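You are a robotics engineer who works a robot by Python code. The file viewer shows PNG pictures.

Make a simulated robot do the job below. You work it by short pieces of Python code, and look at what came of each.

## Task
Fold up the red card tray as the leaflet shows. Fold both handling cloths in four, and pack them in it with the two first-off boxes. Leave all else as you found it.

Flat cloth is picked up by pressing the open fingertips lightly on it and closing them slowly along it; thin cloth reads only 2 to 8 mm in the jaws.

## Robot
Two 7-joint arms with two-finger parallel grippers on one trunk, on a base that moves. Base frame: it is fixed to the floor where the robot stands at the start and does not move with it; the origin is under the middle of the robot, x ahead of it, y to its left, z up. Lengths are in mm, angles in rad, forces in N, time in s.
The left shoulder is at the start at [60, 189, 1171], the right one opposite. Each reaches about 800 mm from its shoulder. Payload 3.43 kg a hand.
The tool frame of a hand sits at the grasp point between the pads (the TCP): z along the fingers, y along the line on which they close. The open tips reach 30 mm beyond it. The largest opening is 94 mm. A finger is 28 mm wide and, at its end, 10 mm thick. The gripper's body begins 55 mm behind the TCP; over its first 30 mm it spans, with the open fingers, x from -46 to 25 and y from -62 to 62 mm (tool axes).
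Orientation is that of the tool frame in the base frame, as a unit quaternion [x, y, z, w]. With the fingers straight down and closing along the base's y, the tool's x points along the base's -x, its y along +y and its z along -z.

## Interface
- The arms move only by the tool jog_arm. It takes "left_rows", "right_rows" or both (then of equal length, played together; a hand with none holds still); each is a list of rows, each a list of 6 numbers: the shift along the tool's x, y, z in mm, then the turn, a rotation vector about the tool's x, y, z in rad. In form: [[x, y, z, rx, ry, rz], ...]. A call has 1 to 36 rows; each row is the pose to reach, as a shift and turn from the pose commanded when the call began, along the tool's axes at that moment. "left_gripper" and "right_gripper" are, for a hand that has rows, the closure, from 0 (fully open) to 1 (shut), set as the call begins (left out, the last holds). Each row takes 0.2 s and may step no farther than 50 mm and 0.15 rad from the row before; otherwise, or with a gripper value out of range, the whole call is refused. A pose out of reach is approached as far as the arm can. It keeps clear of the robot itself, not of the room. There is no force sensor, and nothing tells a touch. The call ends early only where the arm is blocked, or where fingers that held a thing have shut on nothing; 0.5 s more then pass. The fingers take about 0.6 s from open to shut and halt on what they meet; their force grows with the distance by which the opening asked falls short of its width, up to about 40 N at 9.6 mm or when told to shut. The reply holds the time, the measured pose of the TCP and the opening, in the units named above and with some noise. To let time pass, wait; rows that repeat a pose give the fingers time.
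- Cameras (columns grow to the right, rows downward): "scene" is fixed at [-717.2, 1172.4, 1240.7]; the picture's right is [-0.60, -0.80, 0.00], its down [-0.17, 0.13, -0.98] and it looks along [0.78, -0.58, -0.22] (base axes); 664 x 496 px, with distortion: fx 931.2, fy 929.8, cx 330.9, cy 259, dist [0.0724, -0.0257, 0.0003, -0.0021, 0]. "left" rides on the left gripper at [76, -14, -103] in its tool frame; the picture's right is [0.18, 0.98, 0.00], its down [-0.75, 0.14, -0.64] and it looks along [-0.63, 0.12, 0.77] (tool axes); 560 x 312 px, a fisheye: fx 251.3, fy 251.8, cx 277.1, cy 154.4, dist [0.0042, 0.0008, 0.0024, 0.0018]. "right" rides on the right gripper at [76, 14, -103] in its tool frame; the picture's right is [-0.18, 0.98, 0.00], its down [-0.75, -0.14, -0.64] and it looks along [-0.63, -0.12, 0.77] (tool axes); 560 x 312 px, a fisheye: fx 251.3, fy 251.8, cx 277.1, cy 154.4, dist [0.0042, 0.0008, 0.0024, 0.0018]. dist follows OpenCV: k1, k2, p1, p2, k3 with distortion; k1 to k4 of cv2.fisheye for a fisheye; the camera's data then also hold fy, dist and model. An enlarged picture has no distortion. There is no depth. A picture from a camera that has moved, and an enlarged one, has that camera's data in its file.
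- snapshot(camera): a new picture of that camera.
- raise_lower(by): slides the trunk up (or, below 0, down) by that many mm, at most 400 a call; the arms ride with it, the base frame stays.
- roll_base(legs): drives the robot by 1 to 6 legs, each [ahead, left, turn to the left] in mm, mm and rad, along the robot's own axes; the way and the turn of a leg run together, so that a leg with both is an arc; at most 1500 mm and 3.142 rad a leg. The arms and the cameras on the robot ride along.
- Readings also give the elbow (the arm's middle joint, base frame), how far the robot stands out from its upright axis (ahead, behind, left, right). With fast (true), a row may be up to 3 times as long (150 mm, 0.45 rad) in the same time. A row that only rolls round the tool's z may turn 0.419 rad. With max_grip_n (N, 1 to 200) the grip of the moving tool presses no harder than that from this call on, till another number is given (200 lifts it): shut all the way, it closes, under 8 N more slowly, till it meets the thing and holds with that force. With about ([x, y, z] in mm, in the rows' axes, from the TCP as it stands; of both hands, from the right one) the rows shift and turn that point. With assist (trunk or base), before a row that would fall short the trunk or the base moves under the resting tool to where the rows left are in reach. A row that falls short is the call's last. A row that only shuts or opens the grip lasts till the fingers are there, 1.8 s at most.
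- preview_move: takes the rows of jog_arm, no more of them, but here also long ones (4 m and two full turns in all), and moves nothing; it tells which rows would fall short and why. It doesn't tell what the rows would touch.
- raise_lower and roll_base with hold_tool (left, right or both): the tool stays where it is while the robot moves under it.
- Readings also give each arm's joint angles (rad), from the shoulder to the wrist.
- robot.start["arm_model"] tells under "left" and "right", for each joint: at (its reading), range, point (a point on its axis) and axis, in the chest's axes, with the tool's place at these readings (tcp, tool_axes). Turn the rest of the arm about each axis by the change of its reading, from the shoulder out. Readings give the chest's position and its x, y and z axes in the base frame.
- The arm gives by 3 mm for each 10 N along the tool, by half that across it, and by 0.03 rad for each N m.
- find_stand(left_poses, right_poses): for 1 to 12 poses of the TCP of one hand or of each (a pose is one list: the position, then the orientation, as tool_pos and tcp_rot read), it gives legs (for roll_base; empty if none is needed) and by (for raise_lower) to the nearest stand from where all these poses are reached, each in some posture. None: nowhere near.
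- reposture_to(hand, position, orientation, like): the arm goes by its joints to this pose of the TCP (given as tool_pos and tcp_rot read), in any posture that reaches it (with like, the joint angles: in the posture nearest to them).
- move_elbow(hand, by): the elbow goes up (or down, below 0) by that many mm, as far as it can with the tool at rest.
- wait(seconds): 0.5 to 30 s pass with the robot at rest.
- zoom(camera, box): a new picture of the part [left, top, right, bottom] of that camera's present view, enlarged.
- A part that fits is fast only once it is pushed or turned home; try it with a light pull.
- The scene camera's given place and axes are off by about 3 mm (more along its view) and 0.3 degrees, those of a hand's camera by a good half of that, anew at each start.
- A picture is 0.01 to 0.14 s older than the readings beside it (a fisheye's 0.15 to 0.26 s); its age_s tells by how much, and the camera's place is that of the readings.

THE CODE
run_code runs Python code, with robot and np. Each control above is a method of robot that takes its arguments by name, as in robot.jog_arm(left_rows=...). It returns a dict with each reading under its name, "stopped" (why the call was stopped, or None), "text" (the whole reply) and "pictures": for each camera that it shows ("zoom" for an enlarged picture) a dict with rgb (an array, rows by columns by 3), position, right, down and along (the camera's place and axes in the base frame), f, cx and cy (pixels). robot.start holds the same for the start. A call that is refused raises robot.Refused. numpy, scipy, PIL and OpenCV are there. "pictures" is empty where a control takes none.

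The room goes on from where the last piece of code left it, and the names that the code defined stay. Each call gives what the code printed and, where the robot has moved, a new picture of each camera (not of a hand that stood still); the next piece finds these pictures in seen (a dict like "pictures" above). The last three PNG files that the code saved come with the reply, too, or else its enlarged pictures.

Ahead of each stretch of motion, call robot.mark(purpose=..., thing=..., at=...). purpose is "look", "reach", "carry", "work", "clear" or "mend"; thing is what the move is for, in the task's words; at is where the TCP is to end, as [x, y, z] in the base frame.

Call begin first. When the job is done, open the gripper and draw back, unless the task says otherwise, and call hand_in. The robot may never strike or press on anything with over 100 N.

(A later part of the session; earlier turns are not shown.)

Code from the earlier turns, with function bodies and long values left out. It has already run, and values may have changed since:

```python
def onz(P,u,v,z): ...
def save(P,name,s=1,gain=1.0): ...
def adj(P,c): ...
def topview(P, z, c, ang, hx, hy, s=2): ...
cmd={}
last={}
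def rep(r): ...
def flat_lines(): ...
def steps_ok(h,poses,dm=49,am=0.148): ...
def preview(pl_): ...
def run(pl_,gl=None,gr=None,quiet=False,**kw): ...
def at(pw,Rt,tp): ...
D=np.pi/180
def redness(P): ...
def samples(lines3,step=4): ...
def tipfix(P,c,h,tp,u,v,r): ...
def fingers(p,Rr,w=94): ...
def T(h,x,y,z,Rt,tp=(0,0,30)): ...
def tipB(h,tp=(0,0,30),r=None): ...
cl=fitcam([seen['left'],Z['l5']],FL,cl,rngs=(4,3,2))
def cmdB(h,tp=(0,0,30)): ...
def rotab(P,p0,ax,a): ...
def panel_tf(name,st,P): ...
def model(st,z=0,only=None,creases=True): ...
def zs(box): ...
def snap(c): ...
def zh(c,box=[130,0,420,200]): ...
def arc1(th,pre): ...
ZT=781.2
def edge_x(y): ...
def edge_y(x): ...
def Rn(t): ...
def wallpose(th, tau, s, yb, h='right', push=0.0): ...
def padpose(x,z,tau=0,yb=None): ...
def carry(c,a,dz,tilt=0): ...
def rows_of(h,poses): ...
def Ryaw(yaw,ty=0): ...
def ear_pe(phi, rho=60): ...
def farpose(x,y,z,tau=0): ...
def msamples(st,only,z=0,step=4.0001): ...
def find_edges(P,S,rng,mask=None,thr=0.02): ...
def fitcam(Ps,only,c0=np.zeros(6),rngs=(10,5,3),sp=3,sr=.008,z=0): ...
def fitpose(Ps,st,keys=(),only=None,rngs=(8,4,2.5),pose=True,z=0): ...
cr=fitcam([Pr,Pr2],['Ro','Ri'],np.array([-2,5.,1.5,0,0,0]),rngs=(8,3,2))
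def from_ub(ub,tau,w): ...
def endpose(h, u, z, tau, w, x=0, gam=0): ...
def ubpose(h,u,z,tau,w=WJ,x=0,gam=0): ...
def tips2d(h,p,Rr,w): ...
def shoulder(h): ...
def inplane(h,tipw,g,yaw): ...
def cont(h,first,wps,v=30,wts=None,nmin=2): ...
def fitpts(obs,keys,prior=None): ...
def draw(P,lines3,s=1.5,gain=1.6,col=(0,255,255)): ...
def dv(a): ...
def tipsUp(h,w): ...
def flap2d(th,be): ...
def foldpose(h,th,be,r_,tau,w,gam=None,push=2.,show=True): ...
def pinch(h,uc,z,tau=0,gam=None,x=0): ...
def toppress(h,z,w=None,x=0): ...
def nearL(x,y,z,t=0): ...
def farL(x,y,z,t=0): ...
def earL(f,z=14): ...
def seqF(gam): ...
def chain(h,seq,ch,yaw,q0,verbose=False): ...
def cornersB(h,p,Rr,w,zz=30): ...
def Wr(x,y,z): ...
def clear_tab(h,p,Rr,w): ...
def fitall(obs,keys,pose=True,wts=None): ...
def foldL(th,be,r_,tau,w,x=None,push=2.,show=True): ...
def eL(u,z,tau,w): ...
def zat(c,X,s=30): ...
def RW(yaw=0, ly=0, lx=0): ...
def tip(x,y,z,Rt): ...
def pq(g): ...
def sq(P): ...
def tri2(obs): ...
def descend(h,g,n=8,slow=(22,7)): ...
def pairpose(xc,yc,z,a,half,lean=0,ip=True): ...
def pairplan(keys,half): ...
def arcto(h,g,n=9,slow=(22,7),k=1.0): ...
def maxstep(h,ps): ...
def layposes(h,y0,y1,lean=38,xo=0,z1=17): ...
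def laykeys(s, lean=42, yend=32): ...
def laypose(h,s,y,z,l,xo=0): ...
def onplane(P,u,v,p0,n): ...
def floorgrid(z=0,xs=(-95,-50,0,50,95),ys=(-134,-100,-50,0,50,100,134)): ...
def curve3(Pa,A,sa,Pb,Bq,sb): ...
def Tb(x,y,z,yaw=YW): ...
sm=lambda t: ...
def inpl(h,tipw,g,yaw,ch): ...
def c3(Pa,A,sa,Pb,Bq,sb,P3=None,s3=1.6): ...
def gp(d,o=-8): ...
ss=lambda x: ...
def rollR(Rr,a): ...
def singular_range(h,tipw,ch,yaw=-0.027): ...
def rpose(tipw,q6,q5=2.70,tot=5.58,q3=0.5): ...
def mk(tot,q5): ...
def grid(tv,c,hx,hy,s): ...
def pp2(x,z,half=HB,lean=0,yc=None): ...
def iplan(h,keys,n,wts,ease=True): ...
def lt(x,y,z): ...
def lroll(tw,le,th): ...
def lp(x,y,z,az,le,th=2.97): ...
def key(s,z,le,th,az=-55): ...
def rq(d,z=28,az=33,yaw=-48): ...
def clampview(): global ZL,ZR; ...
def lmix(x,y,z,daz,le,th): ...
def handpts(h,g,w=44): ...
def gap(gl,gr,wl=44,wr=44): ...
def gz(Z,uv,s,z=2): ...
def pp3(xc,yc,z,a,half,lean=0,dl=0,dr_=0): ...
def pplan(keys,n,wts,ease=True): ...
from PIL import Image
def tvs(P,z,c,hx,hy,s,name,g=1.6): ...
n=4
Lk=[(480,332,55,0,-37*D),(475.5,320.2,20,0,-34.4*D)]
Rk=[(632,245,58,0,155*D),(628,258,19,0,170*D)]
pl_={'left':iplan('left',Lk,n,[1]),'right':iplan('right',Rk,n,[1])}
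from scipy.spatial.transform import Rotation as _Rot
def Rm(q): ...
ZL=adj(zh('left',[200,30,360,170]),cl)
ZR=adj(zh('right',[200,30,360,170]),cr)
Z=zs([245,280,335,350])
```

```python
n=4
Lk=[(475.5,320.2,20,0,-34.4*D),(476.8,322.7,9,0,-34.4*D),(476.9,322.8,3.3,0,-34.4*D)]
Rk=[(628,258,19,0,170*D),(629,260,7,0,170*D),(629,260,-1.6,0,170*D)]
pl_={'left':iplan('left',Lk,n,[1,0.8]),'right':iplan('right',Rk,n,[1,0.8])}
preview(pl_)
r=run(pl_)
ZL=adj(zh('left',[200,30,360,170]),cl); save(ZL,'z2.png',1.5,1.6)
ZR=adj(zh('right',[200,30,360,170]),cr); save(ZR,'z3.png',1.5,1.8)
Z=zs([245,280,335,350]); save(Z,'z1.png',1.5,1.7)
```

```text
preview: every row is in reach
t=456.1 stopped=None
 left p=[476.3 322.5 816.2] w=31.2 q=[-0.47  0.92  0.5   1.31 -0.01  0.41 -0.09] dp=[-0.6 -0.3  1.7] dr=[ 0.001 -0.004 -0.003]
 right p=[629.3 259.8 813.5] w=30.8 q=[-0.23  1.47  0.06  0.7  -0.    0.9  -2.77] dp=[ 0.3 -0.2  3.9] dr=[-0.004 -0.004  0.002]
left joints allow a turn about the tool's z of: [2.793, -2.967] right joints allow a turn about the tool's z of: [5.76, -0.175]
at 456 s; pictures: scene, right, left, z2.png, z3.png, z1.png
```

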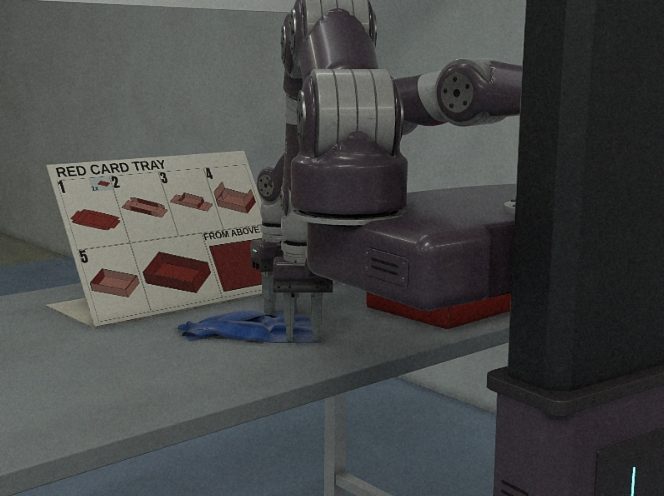

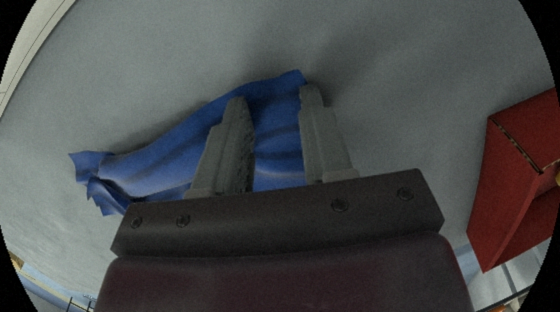

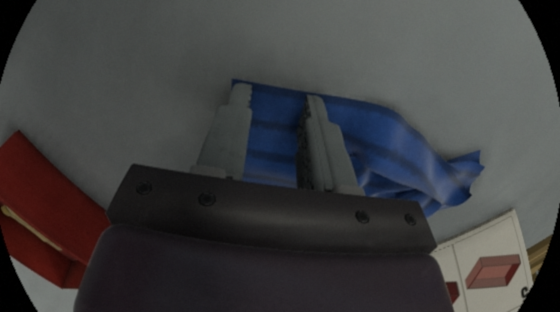

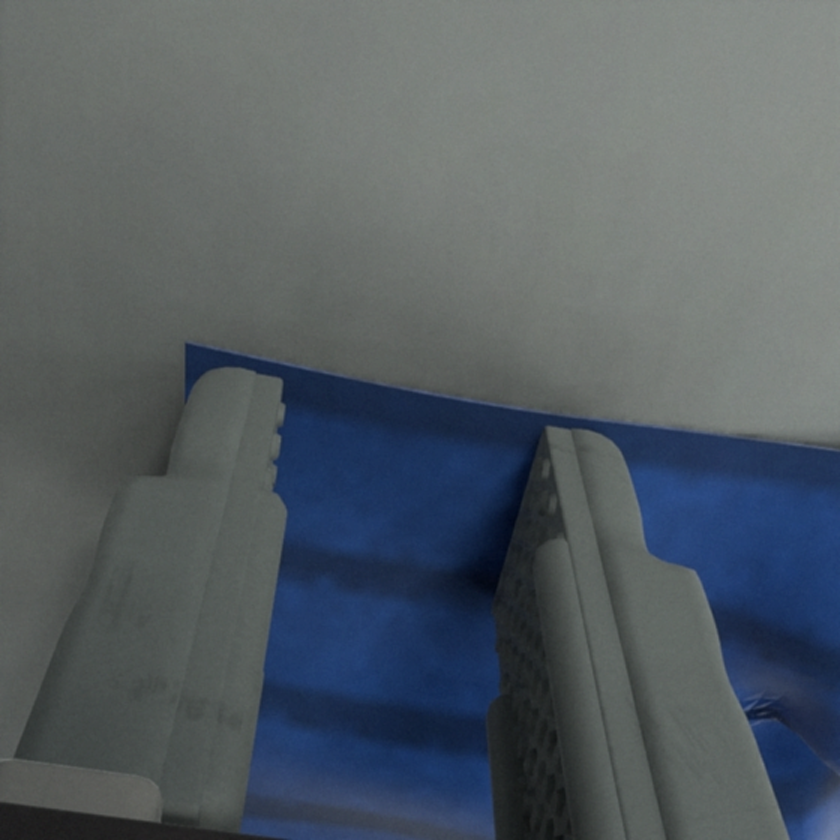

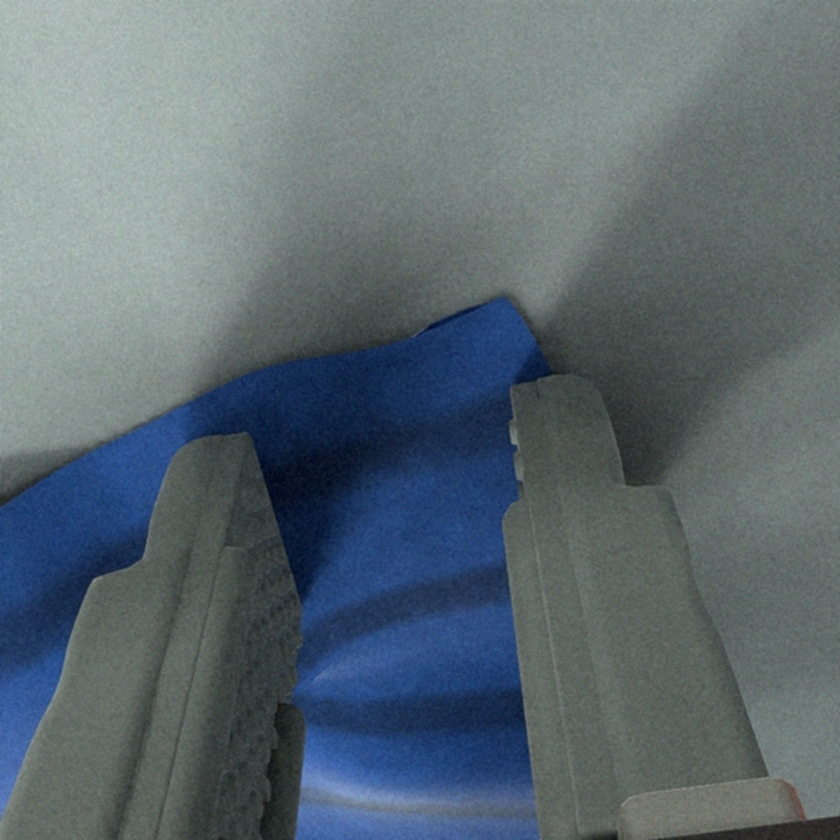

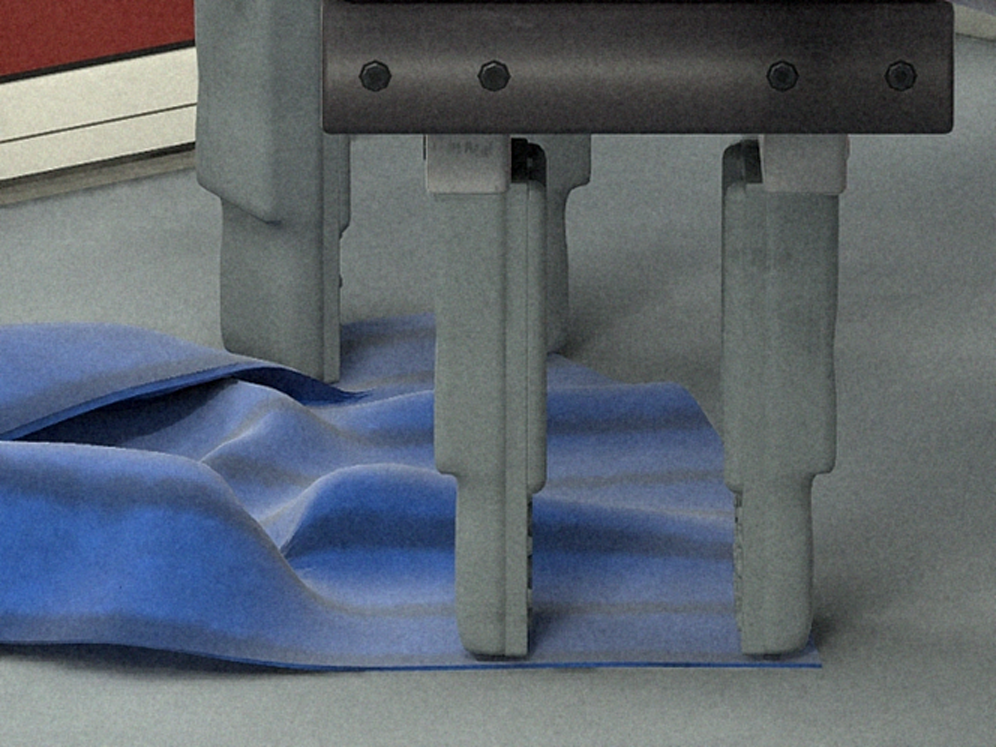

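```python
robot.mark(purpose='work',thing='blue handling cloth (pinch two corners)',at=[476.9,322.8,814.5])
gr_=inplane('right',np.array([629,260,ZT-0.6]),0,170*D); gl_=inplane('left',np.array([476.9,322.8,ZT+2.9]),0,-34.4*D)
pl_={'left':[gl_]*12,'right':[gr_]*12}
r=run(pl_,gl=1,gr=1,max_grip_n=7.5)
ZL=adj(zh('left',[200,30,360,170]),cl); save(ZL,'z2.png',1.5,1.6)
ZR=adj(zh('right',[200,30,360,170]),cr); save(ZR,'z3.png',1.5,1.8)
Z=zs([245,280,335,350]); save(Z,'z1.png',1.5,1.7)
```

```text
t=458.5 stopped=None
 left p=[477.  322.5 816.4] w=0.0 q=[-0.47  0.92  0.49  1.31 -0.01  0.41 -0.1 ] dp=[ 0.1 -0.3  2.3] dr=[ 0.001 -0.004 -0.003]
 right p=[629.3 260.1 813.7] w=0.0 q=[-0.23  1.46  0.07  0.72 -0.    0.89 -2.77] dp=[0.3 0.1 3.1] dr=[-0.001 -0.008  0.004]
left joints allow a turn about the tool's z of: [2.793, -2.967] right joints allow a turn about the tool's z of: [5.76, -0.175]
at 459 s; pictures: scene, right, left, z2.png, z3.png, z1.png
```

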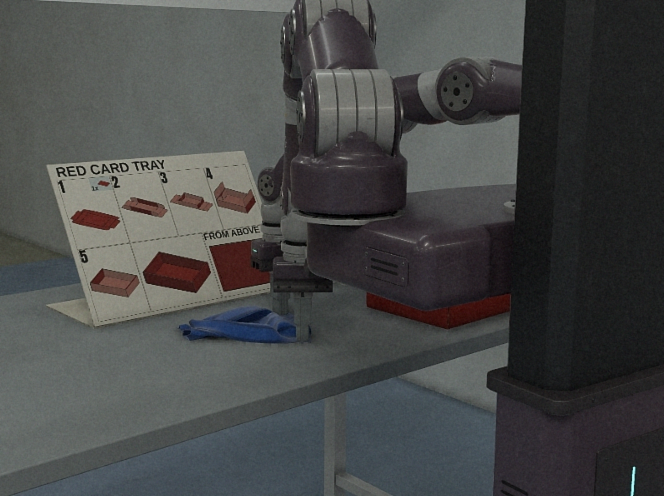

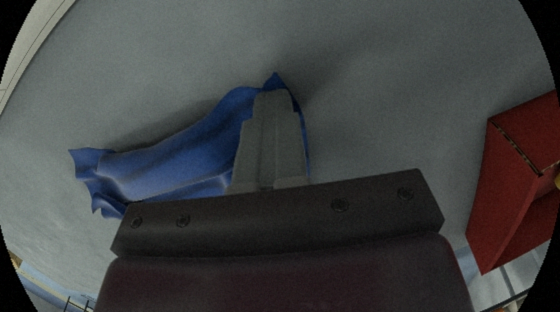

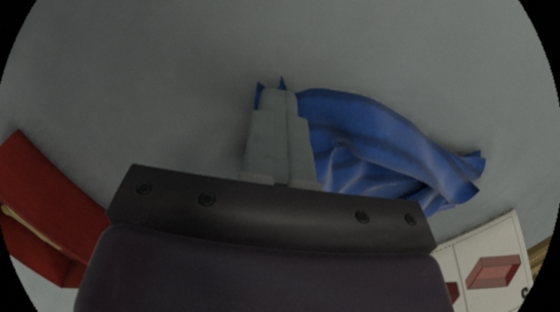

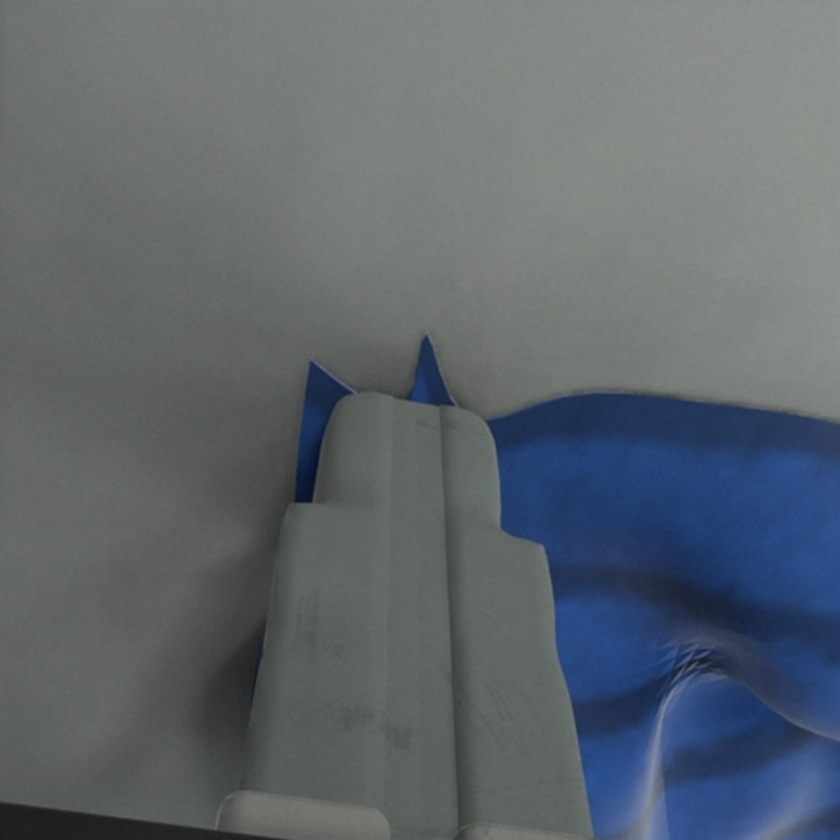

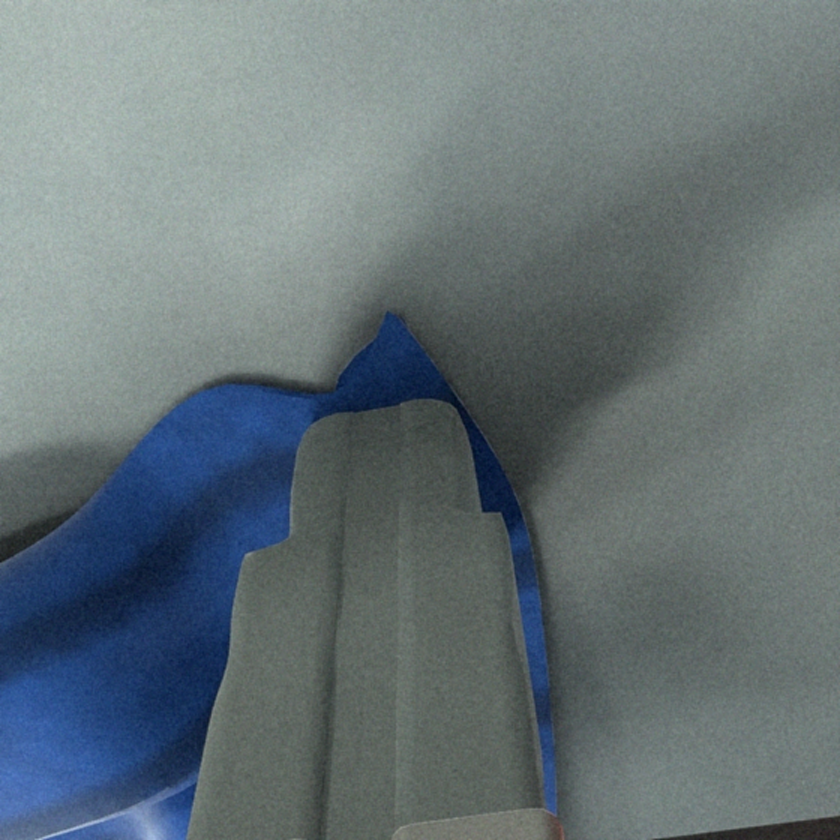

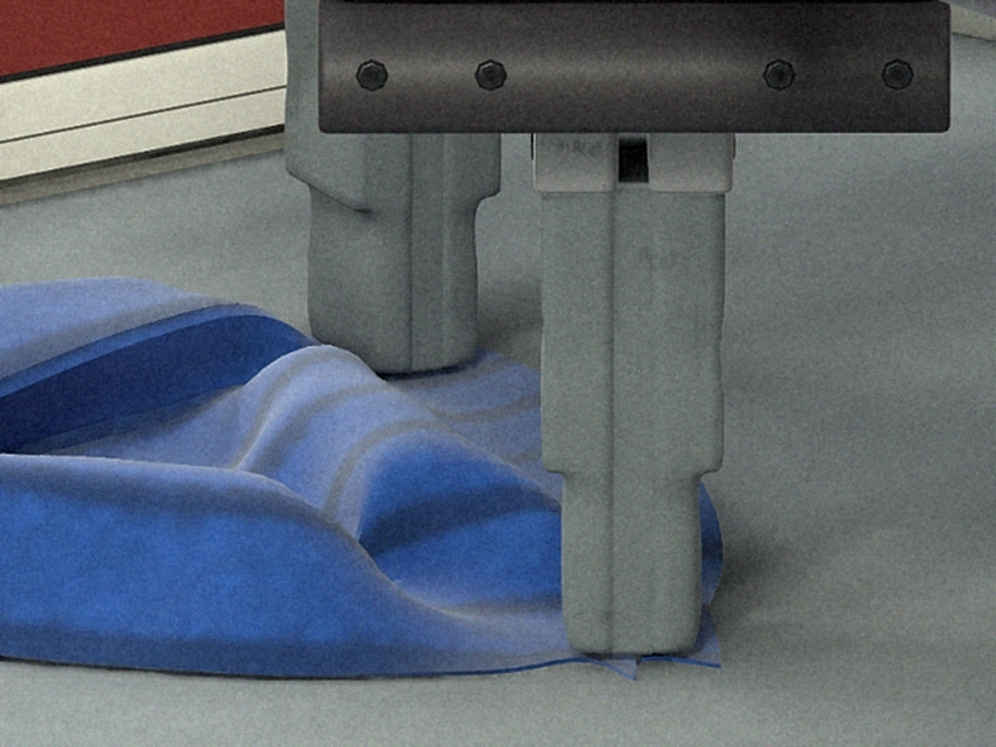

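```python
import linecache,re
names=sorted([k_ for k_ in linecache.cache if re.match(r'code\d+$',k_)],key=lambda s:int(s[4:]))
print(len(names))
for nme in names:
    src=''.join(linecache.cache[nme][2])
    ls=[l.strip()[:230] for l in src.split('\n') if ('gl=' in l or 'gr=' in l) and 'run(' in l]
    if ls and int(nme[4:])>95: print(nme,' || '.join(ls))
```

```text
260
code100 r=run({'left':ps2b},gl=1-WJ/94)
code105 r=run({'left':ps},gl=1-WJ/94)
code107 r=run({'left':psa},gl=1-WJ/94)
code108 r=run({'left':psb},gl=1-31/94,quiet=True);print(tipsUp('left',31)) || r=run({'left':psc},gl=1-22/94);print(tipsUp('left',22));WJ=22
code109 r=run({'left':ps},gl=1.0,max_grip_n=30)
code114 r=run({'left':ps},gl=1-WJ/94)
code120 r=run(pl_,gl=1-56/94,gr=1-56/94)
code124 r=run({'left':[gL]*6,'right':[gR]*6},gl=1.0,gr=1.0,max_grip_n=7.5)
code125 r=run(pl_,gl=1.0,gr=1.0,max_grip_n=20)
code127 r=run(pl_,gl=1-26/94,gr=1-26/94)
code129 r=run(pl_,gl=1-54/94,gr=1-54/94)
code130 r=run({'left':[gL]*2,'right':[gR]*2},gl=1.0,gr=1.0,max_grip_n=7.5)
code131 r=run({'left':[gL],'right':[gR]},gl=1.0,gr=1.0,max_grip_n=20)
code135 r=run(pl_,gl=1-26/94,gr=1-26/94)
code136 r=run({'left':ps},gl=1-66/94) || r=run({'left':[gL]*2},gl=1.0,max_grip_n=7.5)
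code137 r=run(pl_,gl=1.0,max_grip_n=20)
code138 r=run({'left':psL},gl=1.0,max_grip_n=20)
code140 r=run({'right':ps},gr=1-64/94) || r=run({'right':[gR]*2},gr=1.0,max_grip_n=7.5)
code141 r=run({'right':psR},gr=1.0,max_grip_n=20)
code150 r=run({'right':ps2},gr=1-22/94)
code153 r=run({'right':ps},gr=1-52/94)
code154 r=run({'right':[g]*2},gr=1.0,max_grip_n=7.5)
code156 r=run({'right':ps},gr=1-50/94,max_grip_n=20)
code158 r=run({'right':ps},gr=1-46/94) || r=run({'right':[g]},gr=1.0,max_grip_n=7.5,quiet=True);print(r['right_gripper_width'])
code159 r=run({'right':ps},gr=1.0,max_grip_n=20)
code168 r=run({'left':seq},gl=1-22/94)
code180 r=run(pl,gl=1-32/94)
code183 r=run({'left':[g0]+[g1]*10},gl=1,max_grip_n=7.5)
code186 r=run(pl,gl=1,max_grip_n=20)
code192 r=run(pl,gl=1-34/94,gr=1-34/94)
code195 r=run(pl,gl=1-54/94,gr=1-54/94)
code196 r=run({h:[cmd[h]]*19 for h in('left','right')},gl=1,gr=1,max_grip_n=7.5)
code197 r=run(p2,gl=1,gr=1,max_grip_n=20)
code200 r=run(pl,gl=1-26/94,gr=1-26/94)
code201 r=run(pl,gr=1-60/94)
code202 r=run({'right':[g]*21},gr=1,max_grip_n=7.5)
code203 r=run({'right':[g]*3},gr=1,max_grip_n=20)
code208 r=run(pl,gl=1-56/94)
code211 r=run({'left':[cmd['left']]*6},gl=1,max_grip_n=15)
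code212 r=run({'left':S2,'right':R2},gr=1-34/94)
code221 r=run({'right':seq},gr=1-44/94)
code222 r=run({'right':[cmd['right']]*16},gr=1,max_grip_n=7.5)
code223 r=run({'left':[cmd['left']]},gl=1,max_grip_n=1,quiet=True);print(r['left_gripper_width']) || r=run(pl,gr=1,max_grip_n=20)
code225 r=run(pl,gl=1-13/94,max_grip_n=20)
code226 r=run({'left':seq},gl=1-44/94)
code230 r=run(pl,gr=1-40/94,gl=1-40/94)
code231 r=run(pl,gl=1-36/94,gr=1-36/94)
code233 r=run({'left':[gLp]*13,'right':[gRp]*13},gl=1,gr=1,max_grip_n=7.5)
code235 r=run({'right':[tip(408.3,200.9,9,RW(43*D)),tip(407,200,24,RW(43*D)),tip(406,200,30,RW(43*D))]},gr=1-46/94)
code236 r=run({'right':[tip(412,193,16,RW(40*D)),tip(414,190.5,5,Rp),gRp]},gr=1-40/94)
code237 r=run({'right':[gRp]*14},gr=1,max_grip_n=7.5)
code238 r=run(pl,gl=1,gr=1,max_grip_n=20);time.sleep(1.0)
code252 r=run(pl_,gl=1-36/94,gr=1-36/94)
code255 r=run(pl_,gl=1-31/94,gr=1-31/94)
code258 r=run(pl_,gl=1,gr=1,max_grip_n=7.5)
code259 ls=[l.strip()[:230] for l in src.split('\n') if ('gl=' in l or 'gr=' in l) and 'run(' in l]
at 459 s; pictures: none, as the robot has not moved
```

```python
robot.mark(purpose='mend',thing='blue handling cloth (pinch shut on nothing: grip anew, wider)',at=[481,329,826])
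f_=np.array([0.565,0.825]); cL=np.array([476.9,322.8])+7.5*f_; cR=np.array([629+1.3,260+8.5])
L=[inplane('left',np.array([476.9,322.8,ZT+11]),0,-34.4*D),inplane('left',np.array([478,324.5,ZT+17]),0,-34.4*D),inplane('left',np.array([*cL,ZT+18]),0,-34.4*D)]
Rr_=[inplane('right',np.array([629,260,ZT+8]),0,170*D),inplane('right',np.array([629.4,262.5,ZT+16]),0,170*D),inplane('right',np.array([*cR,ZT+18]),0,170*D)]
r=run({'left':L[:1],'right':Rr_[:1]},quiet=True,max_grip_n=20)
r=run({'left':L[1:],'right':Rr_[1:]},gl=1-46/94,gr=1-46/94)
ZL=adj(zh('left',[200,30,360,170]),cl); save(ZL,'z2.png',1.5,1.6)
ZR=adj(zh('right',[200,30,360,170]),cr); save(ZR,'z3.png',1.5,1.8)
Z=zs([245,280,335,350]); save(Z,'z1.png',1.5,1.7)
```

```text
t=460.0 stopped=None
 left p=[480.7 328.9 829.2] w=45.6 q=[-0.45  0.88  0.49  1.34 -0.    0.43 -0.12] dp=[-0.4 -0.1  0. ] dr=[ 0.     0.    -0.003]
 right p=[629.8 268.6 829.3] w=46.0 q=[-0.25  1.42  0.07  0.74  0.    0.91 -2.75] dp=[-0.5  0.1  0.1] dr=[0.    0.    0.004]
left joints allow a turn about the tool's z of: [2.793, -3.142] right joints allow a turn about the tool's z of: [5.76, -0.175]
at 460 s; pictures: scene, right, left, z2.png, z3.png, z1.png
```

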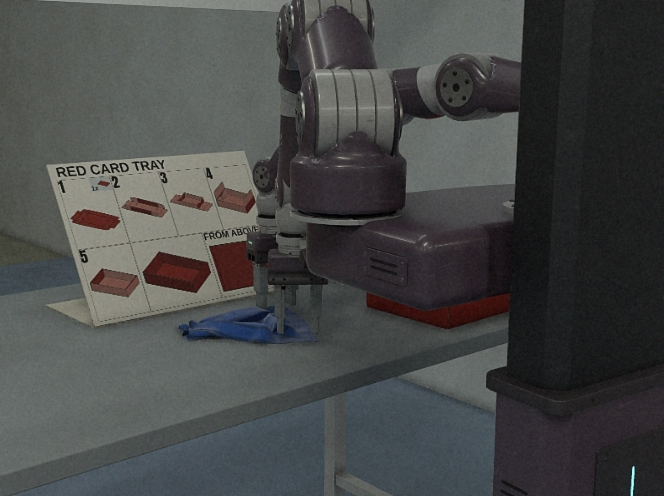

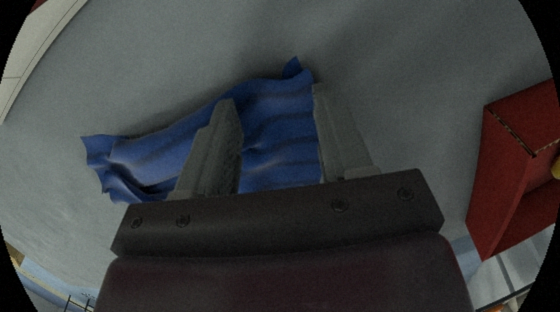

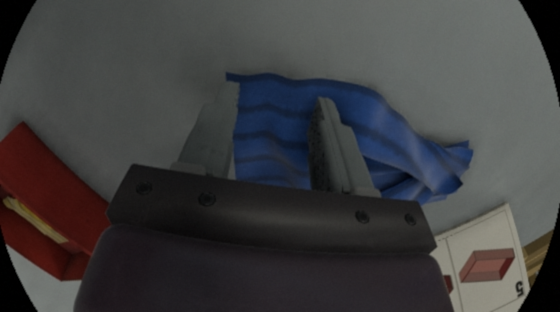

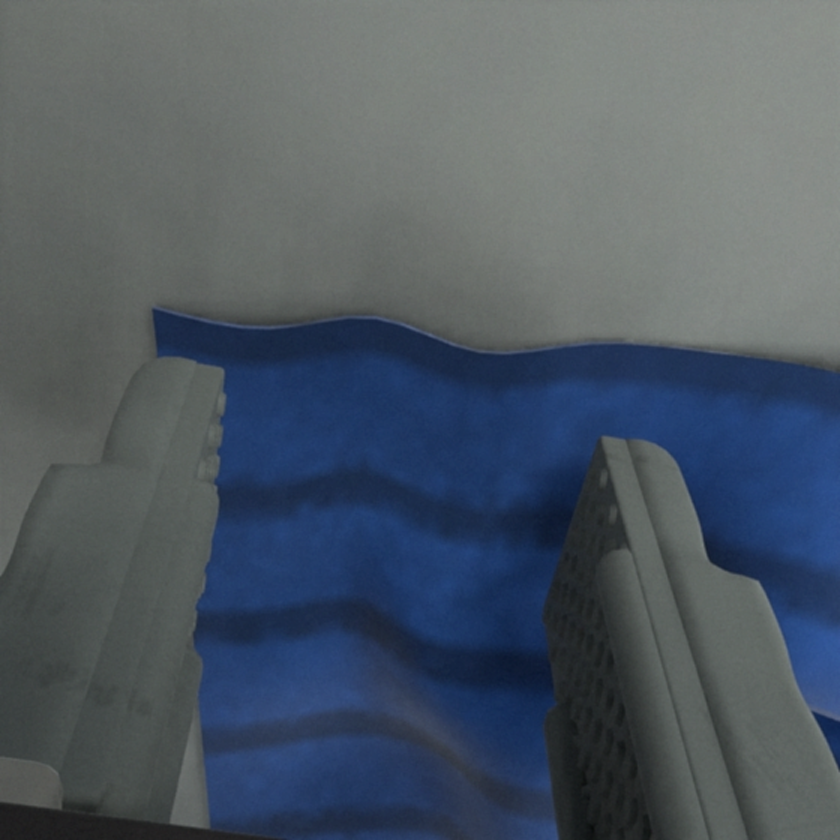

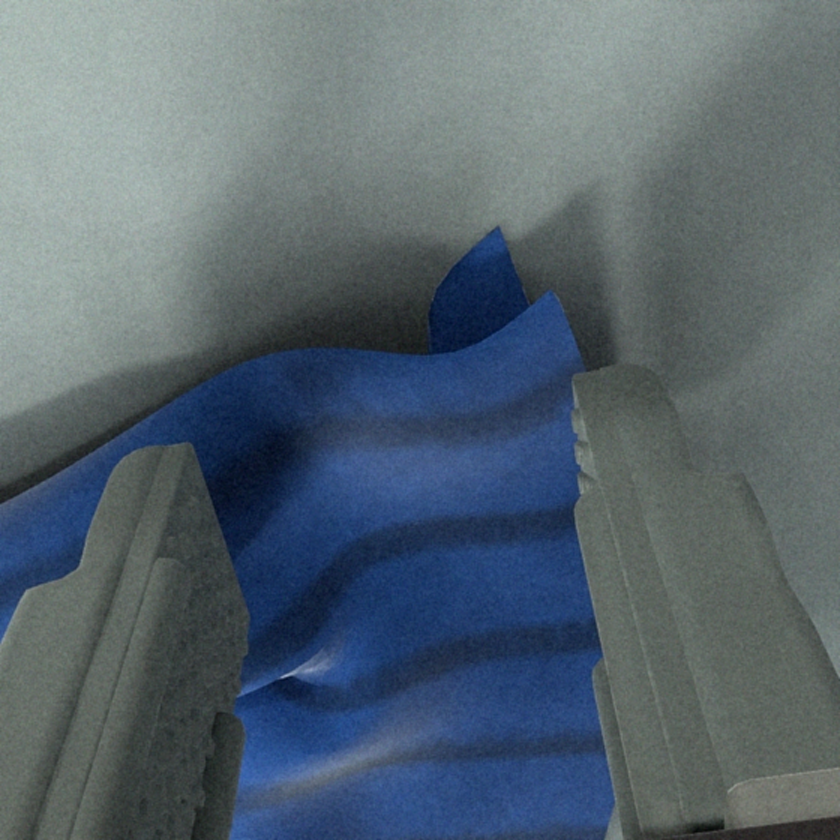

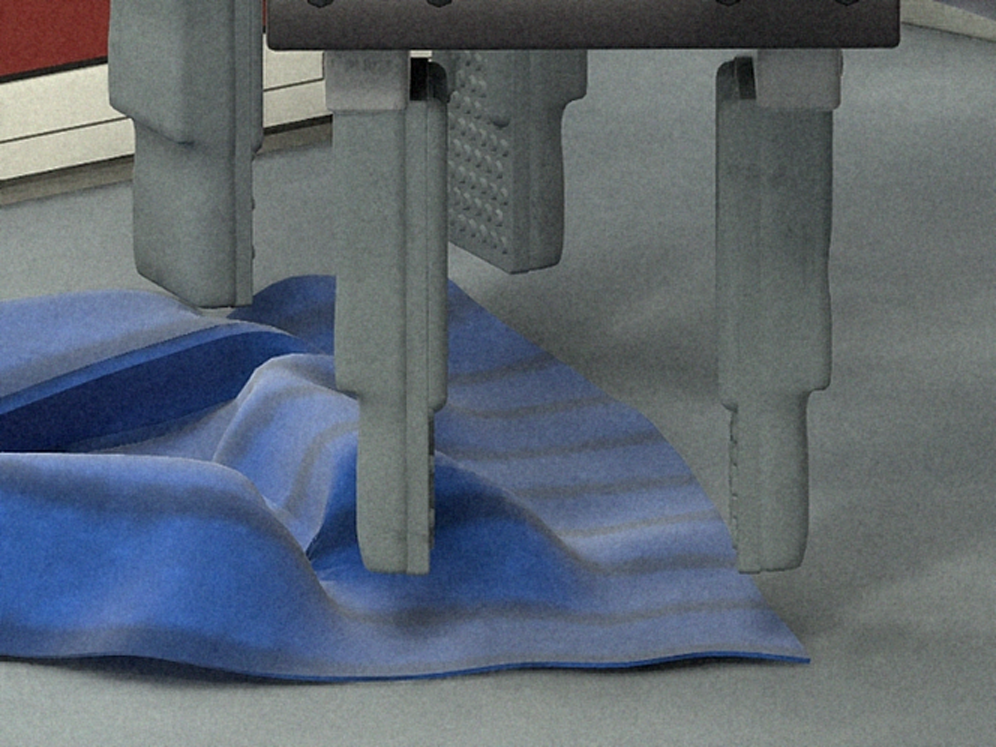

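```python
from PIL import ImageDraw
def tvf(P,z,c,hx,hy,s,name,fing=[],g=1.6):
    tv=topview(P,z,c,0,hx,hy,s); tv=np.clip(np.array(tv).astype(float)*g,0,255).astype(np.uint8); im=grid(tv,c,hx,hy,s)
    im=im if hasattr(im,'save') else Image.fromarray(im); d=ImageDraw.Draw(im)
    for (cx_,cy_,yaw,w) in fing:
        ey=np.array([-np.sin(yaw),np.cos(yaw)]); ex=np.array([np.cos(yaw),np.sin(yaw)])
        for sg in(1,-1):
            pts=[np.array([cx_,cy_])+a*ex+sg*b*ey for a,b in[(-13,w/2),(13,w/2),(13,w/2+9),(-13,w/2+9),(-13,w/2)]]
            d.line([((c[1]+hy-p[1])*s,(c[0]+hx-p[0])*s) for p in pts],fill=(255,0,0),width=2)
    im.save(name)
tvf(ZL,ZT+1,(490,330),60,60,7,'t2.png',[(cL[0],cL[1],-34.4*D,46)])
tvf(ZR,ZT+6,(620,270),60,60,7,'t1.png',[(cR[0]-3,cR[1]+4,170*D,46)])
print([onz(Z,u/1.5,v/1.5,ZT+1).round(1) for u,v in[(808,660),(765,602),(735,555),(712,510),(690,470),(645,415),(555,360)]])
```

```text
[array([450.4, 307.6, 782.2]), array([478.4, 295.3, 782.2]), array([501.5, 284.3, 782.2]), array([523.7, 272.8, 782.2]), array([544.1, 262.4, 782.2]), array([574.6, 249.6, 782.2]), array([610.9, 242.5, 782.2])]
at 460 s; pictures: t2.png, t1.png
```

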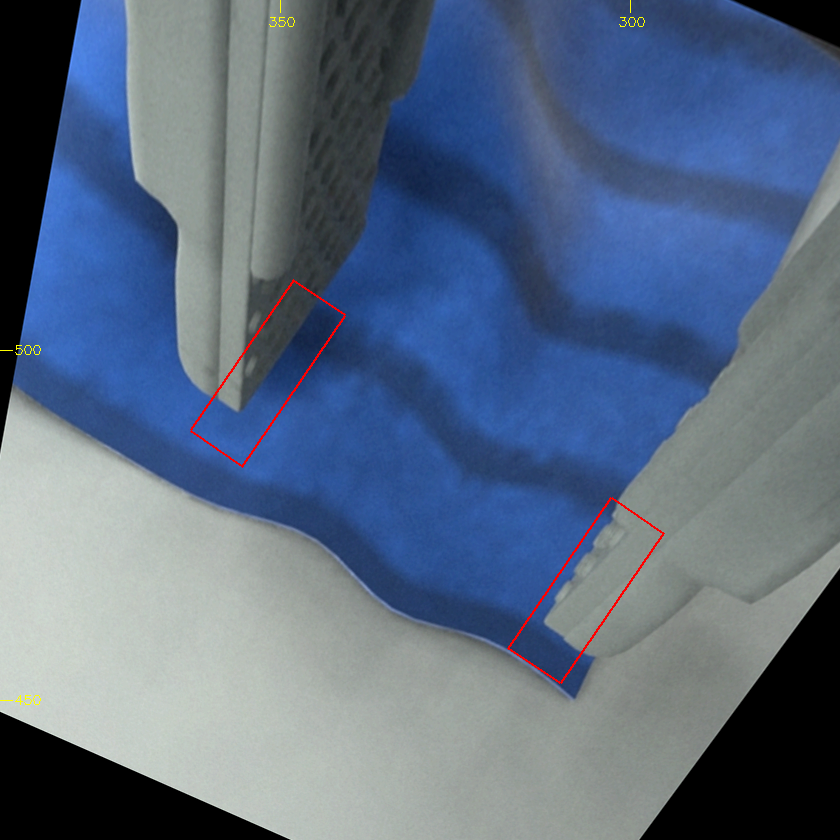

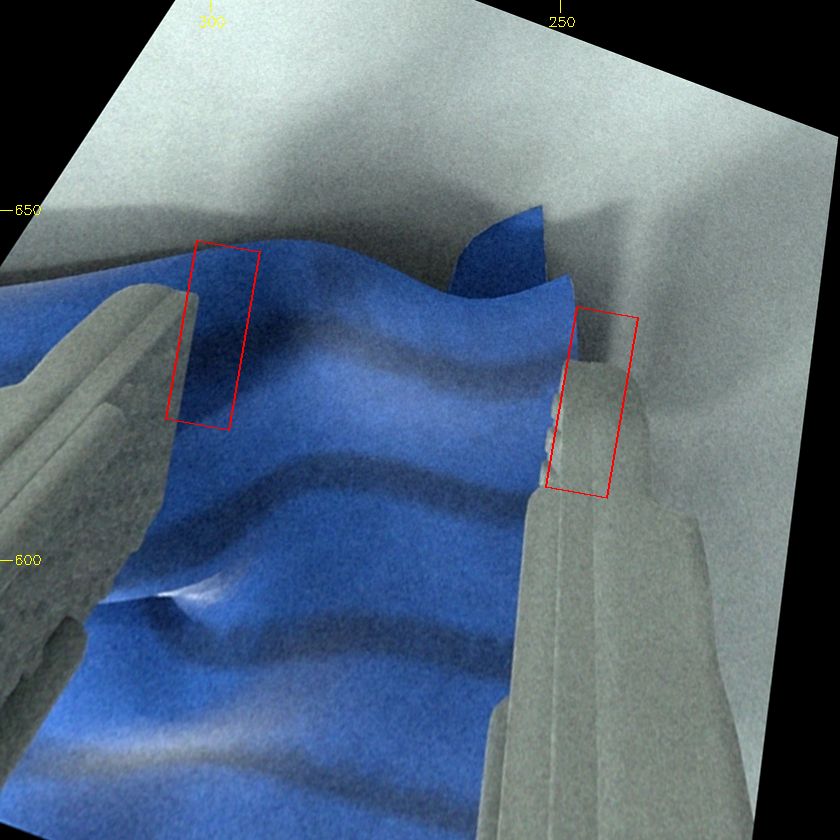

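```python
print([onz(Z,u/1.5,v/1.5,ZT+1).round(1) for u,v in[(0,450),(100,440),(170,422),(238,397)]])
print([tri2([(Z,250/1.5,322/1.5),(ZR,u/1.5,v/1.5)]) for u,v in[(240,696),(290,677)]])
print([onz(Z,u/1.5,v/1.5,ZT+z).round(1) for u,v,z in[(0,412,15),(100,355,18),(250,322,16),(320,345,10)]])
```

```text
[array([620.4, 346.8, 782.2]), array([615.6, 330.4, 782.2]), array([617.7, 315.4, 782.2]), array([623.6, 298.1, 782.2])]
[(array([603.834, 308.673, 801.369]), np.float64(0.15289481711082753)), (array([605.676, 303.429, 800.293]), np.float64(3.237203407550037))]
[array([598. , 360.4, 796.2]), array([608. , 335. , 799.2]), array([616.3, 300.4, 797.2]), array([615.5, 287. , 791.2])]
at 460 s; pictures: none, as the robot has not moved
```

```python
n=4
Lk=[(*cL,18,0,-34.4*D),(482.2,330.6,9,0,-34.4*D),(482.2,330.6,3.0,0,-34.4*D)]
Rk=[(*cR,18,0,170*D),(633.5,273.5,8,0,170*D),(633.5,273.5,-0.6,0,170*D)]
pl_={'left':iplan('left',Lk,n,[1,0.8]),'right':iplan('right',Rk,n,[1,0.8])}
preview(pl_)
robot.mark(purpose='reach',thing='blue handling cloth (two corners)',at=[482.2,330.6,814.2])
r=run(pl_,gr=1-40/94)
ZL=adj(zh('left',[200,30,360,170]),cl); save(ZL,'z2.png',1.5,1.6)
ZR=adj(zh('right',[200,30,360,170]),cr); save(ZR,'z3.png',1.5,1.8)
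Z=zs([245,280,335,350]); save(Z,'z1.png',1.5,1.7)
```

```text
preview: every row is in reach
t=461.0 stopped=None
 left p=[481.3 330.8 816.1] w=45.6 q=[-0.44  0.92  0.49  1.31 -0.    0.41 -0.13] dp=[-0.9  0.2  1.9] dr=[ 0.001 -0.003 -0.003]
 right p=[633.2 273.7 813.7] w=38.0 q=[-0.25  1.53  0.02  0.63 -0.    0.96 -2.74] dp=[-0.3  0.2  3.1] dr=[-0.002  0.     0.004]
left joints allow a turn about the tool's z of: [2.793, -3.142] right joints allow a turn about the tool's z of: [5.76, -0.175]
at 461 s; pictures: scene, right, left, z2.png, z3.png, z1.png
```

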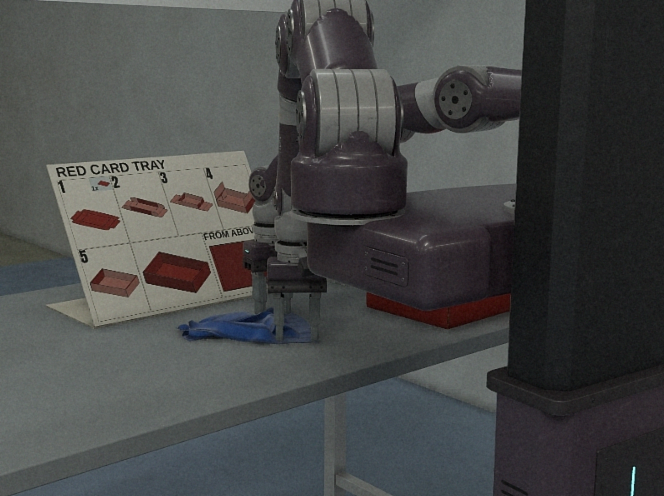

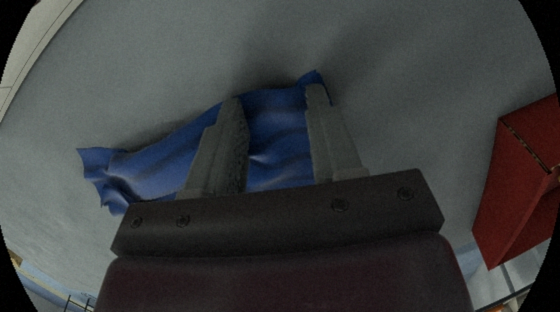

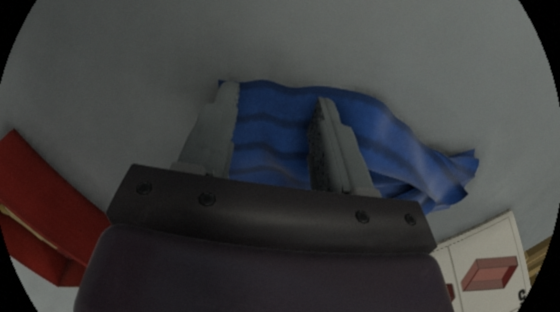

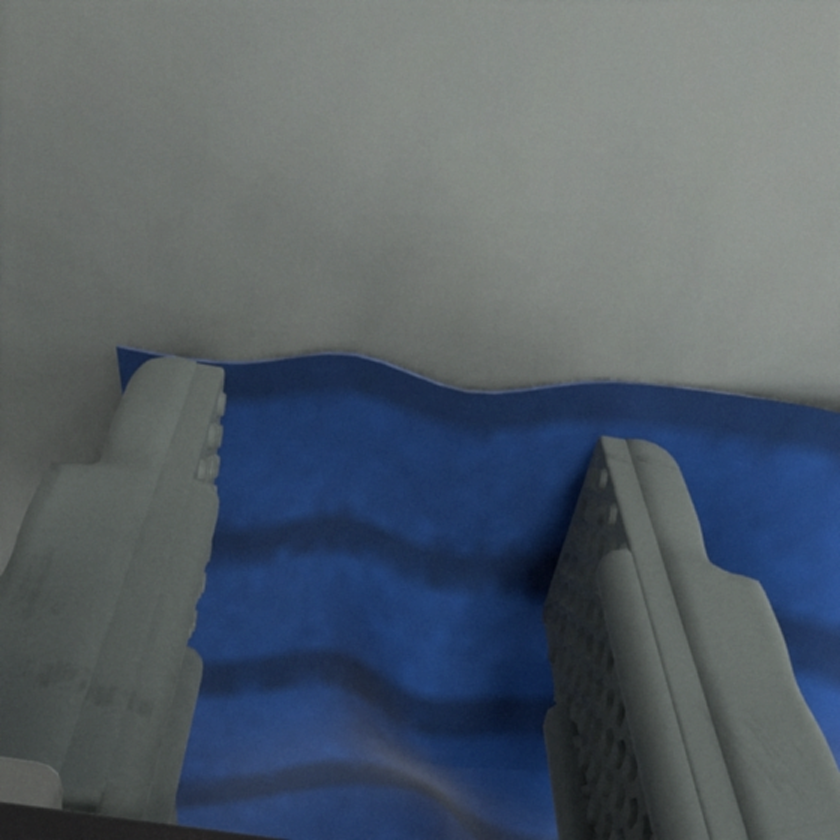

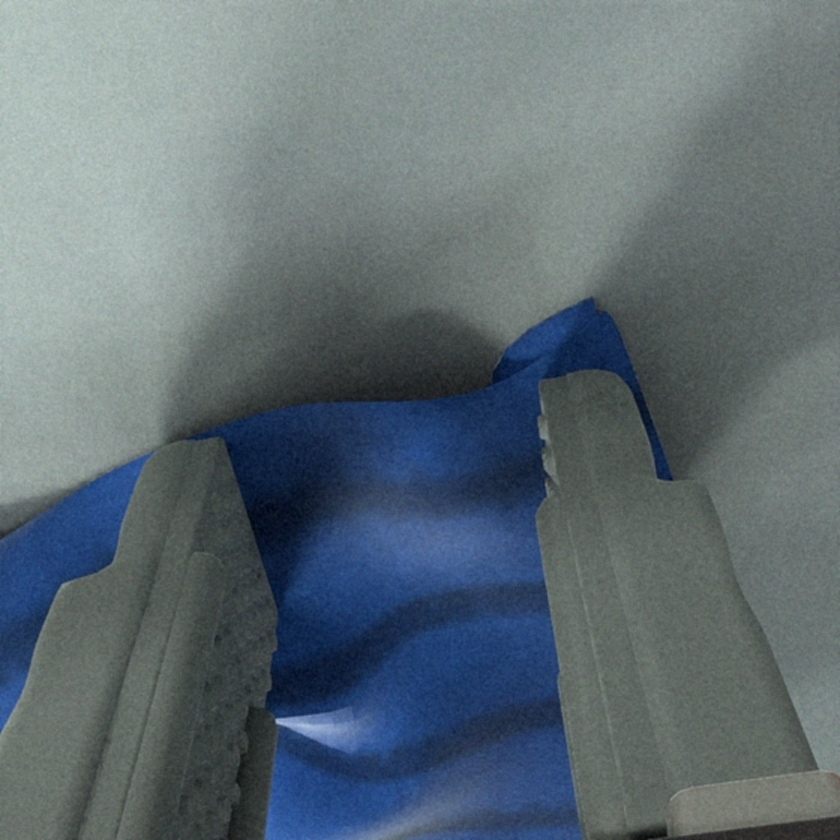

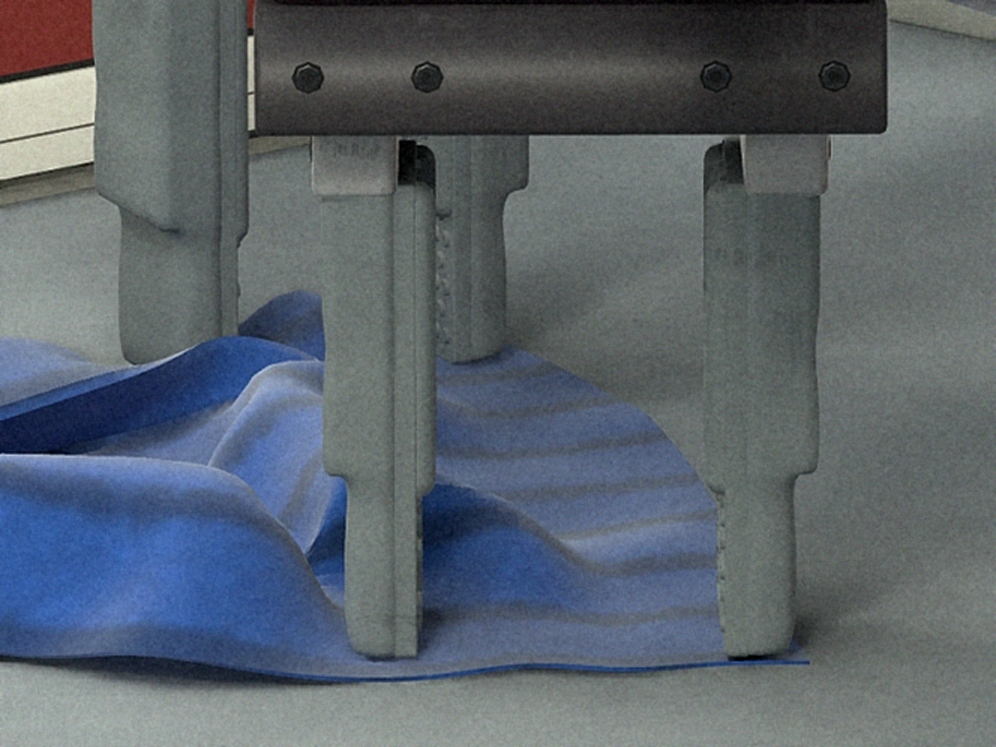

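```python
robot.mark(purpose='work',thing='blue handling cloth (pinch two corners)',at=[482.2,330.6,814.2])
pl_={'left':[cmd['left']]*17,'right':[cmd['right']]*17}
r=run(pl_,gl=1,gr=1,max_grip_n=7.5)
ZL=adj(zh('left',[200,30,360,170]),cl); save(ZL,'z2.png',1.5,1.6)
ZR=adj(zh('right',[200,30,360,170]),cr); save(ZR,'z3.png',1.5,1.8)
Z=zs([245,280,335,350]); save(Z,'z1.png',1.5,1.7)
```

```text
t=467.4 stopped=None
 left p=[482.3 330.6 816.3] w=2.4 q=[-0.44  0.93  0.49  1.3   0.    0.41 -0.13] dp=[0.1 0.  2.1] dr=[-0.001 -0.002 -0.003]
 right p=[633.9 273.8 813.7] w=4.0 q=[-0.25  1.52  0.03  0.65  0.    0.94 -2.74] dp=[0.4 0.3 3.1] dr=[ 0.001 -0.01   0.   ]
left joints allow a turn about the tool's z of: [2.793, -3.142] right joints allow a turn about the tool's z of: [5.76, -0.175]
at 467 s; pictures: scene, right, left, z2.png, z3.png, z1.png
```

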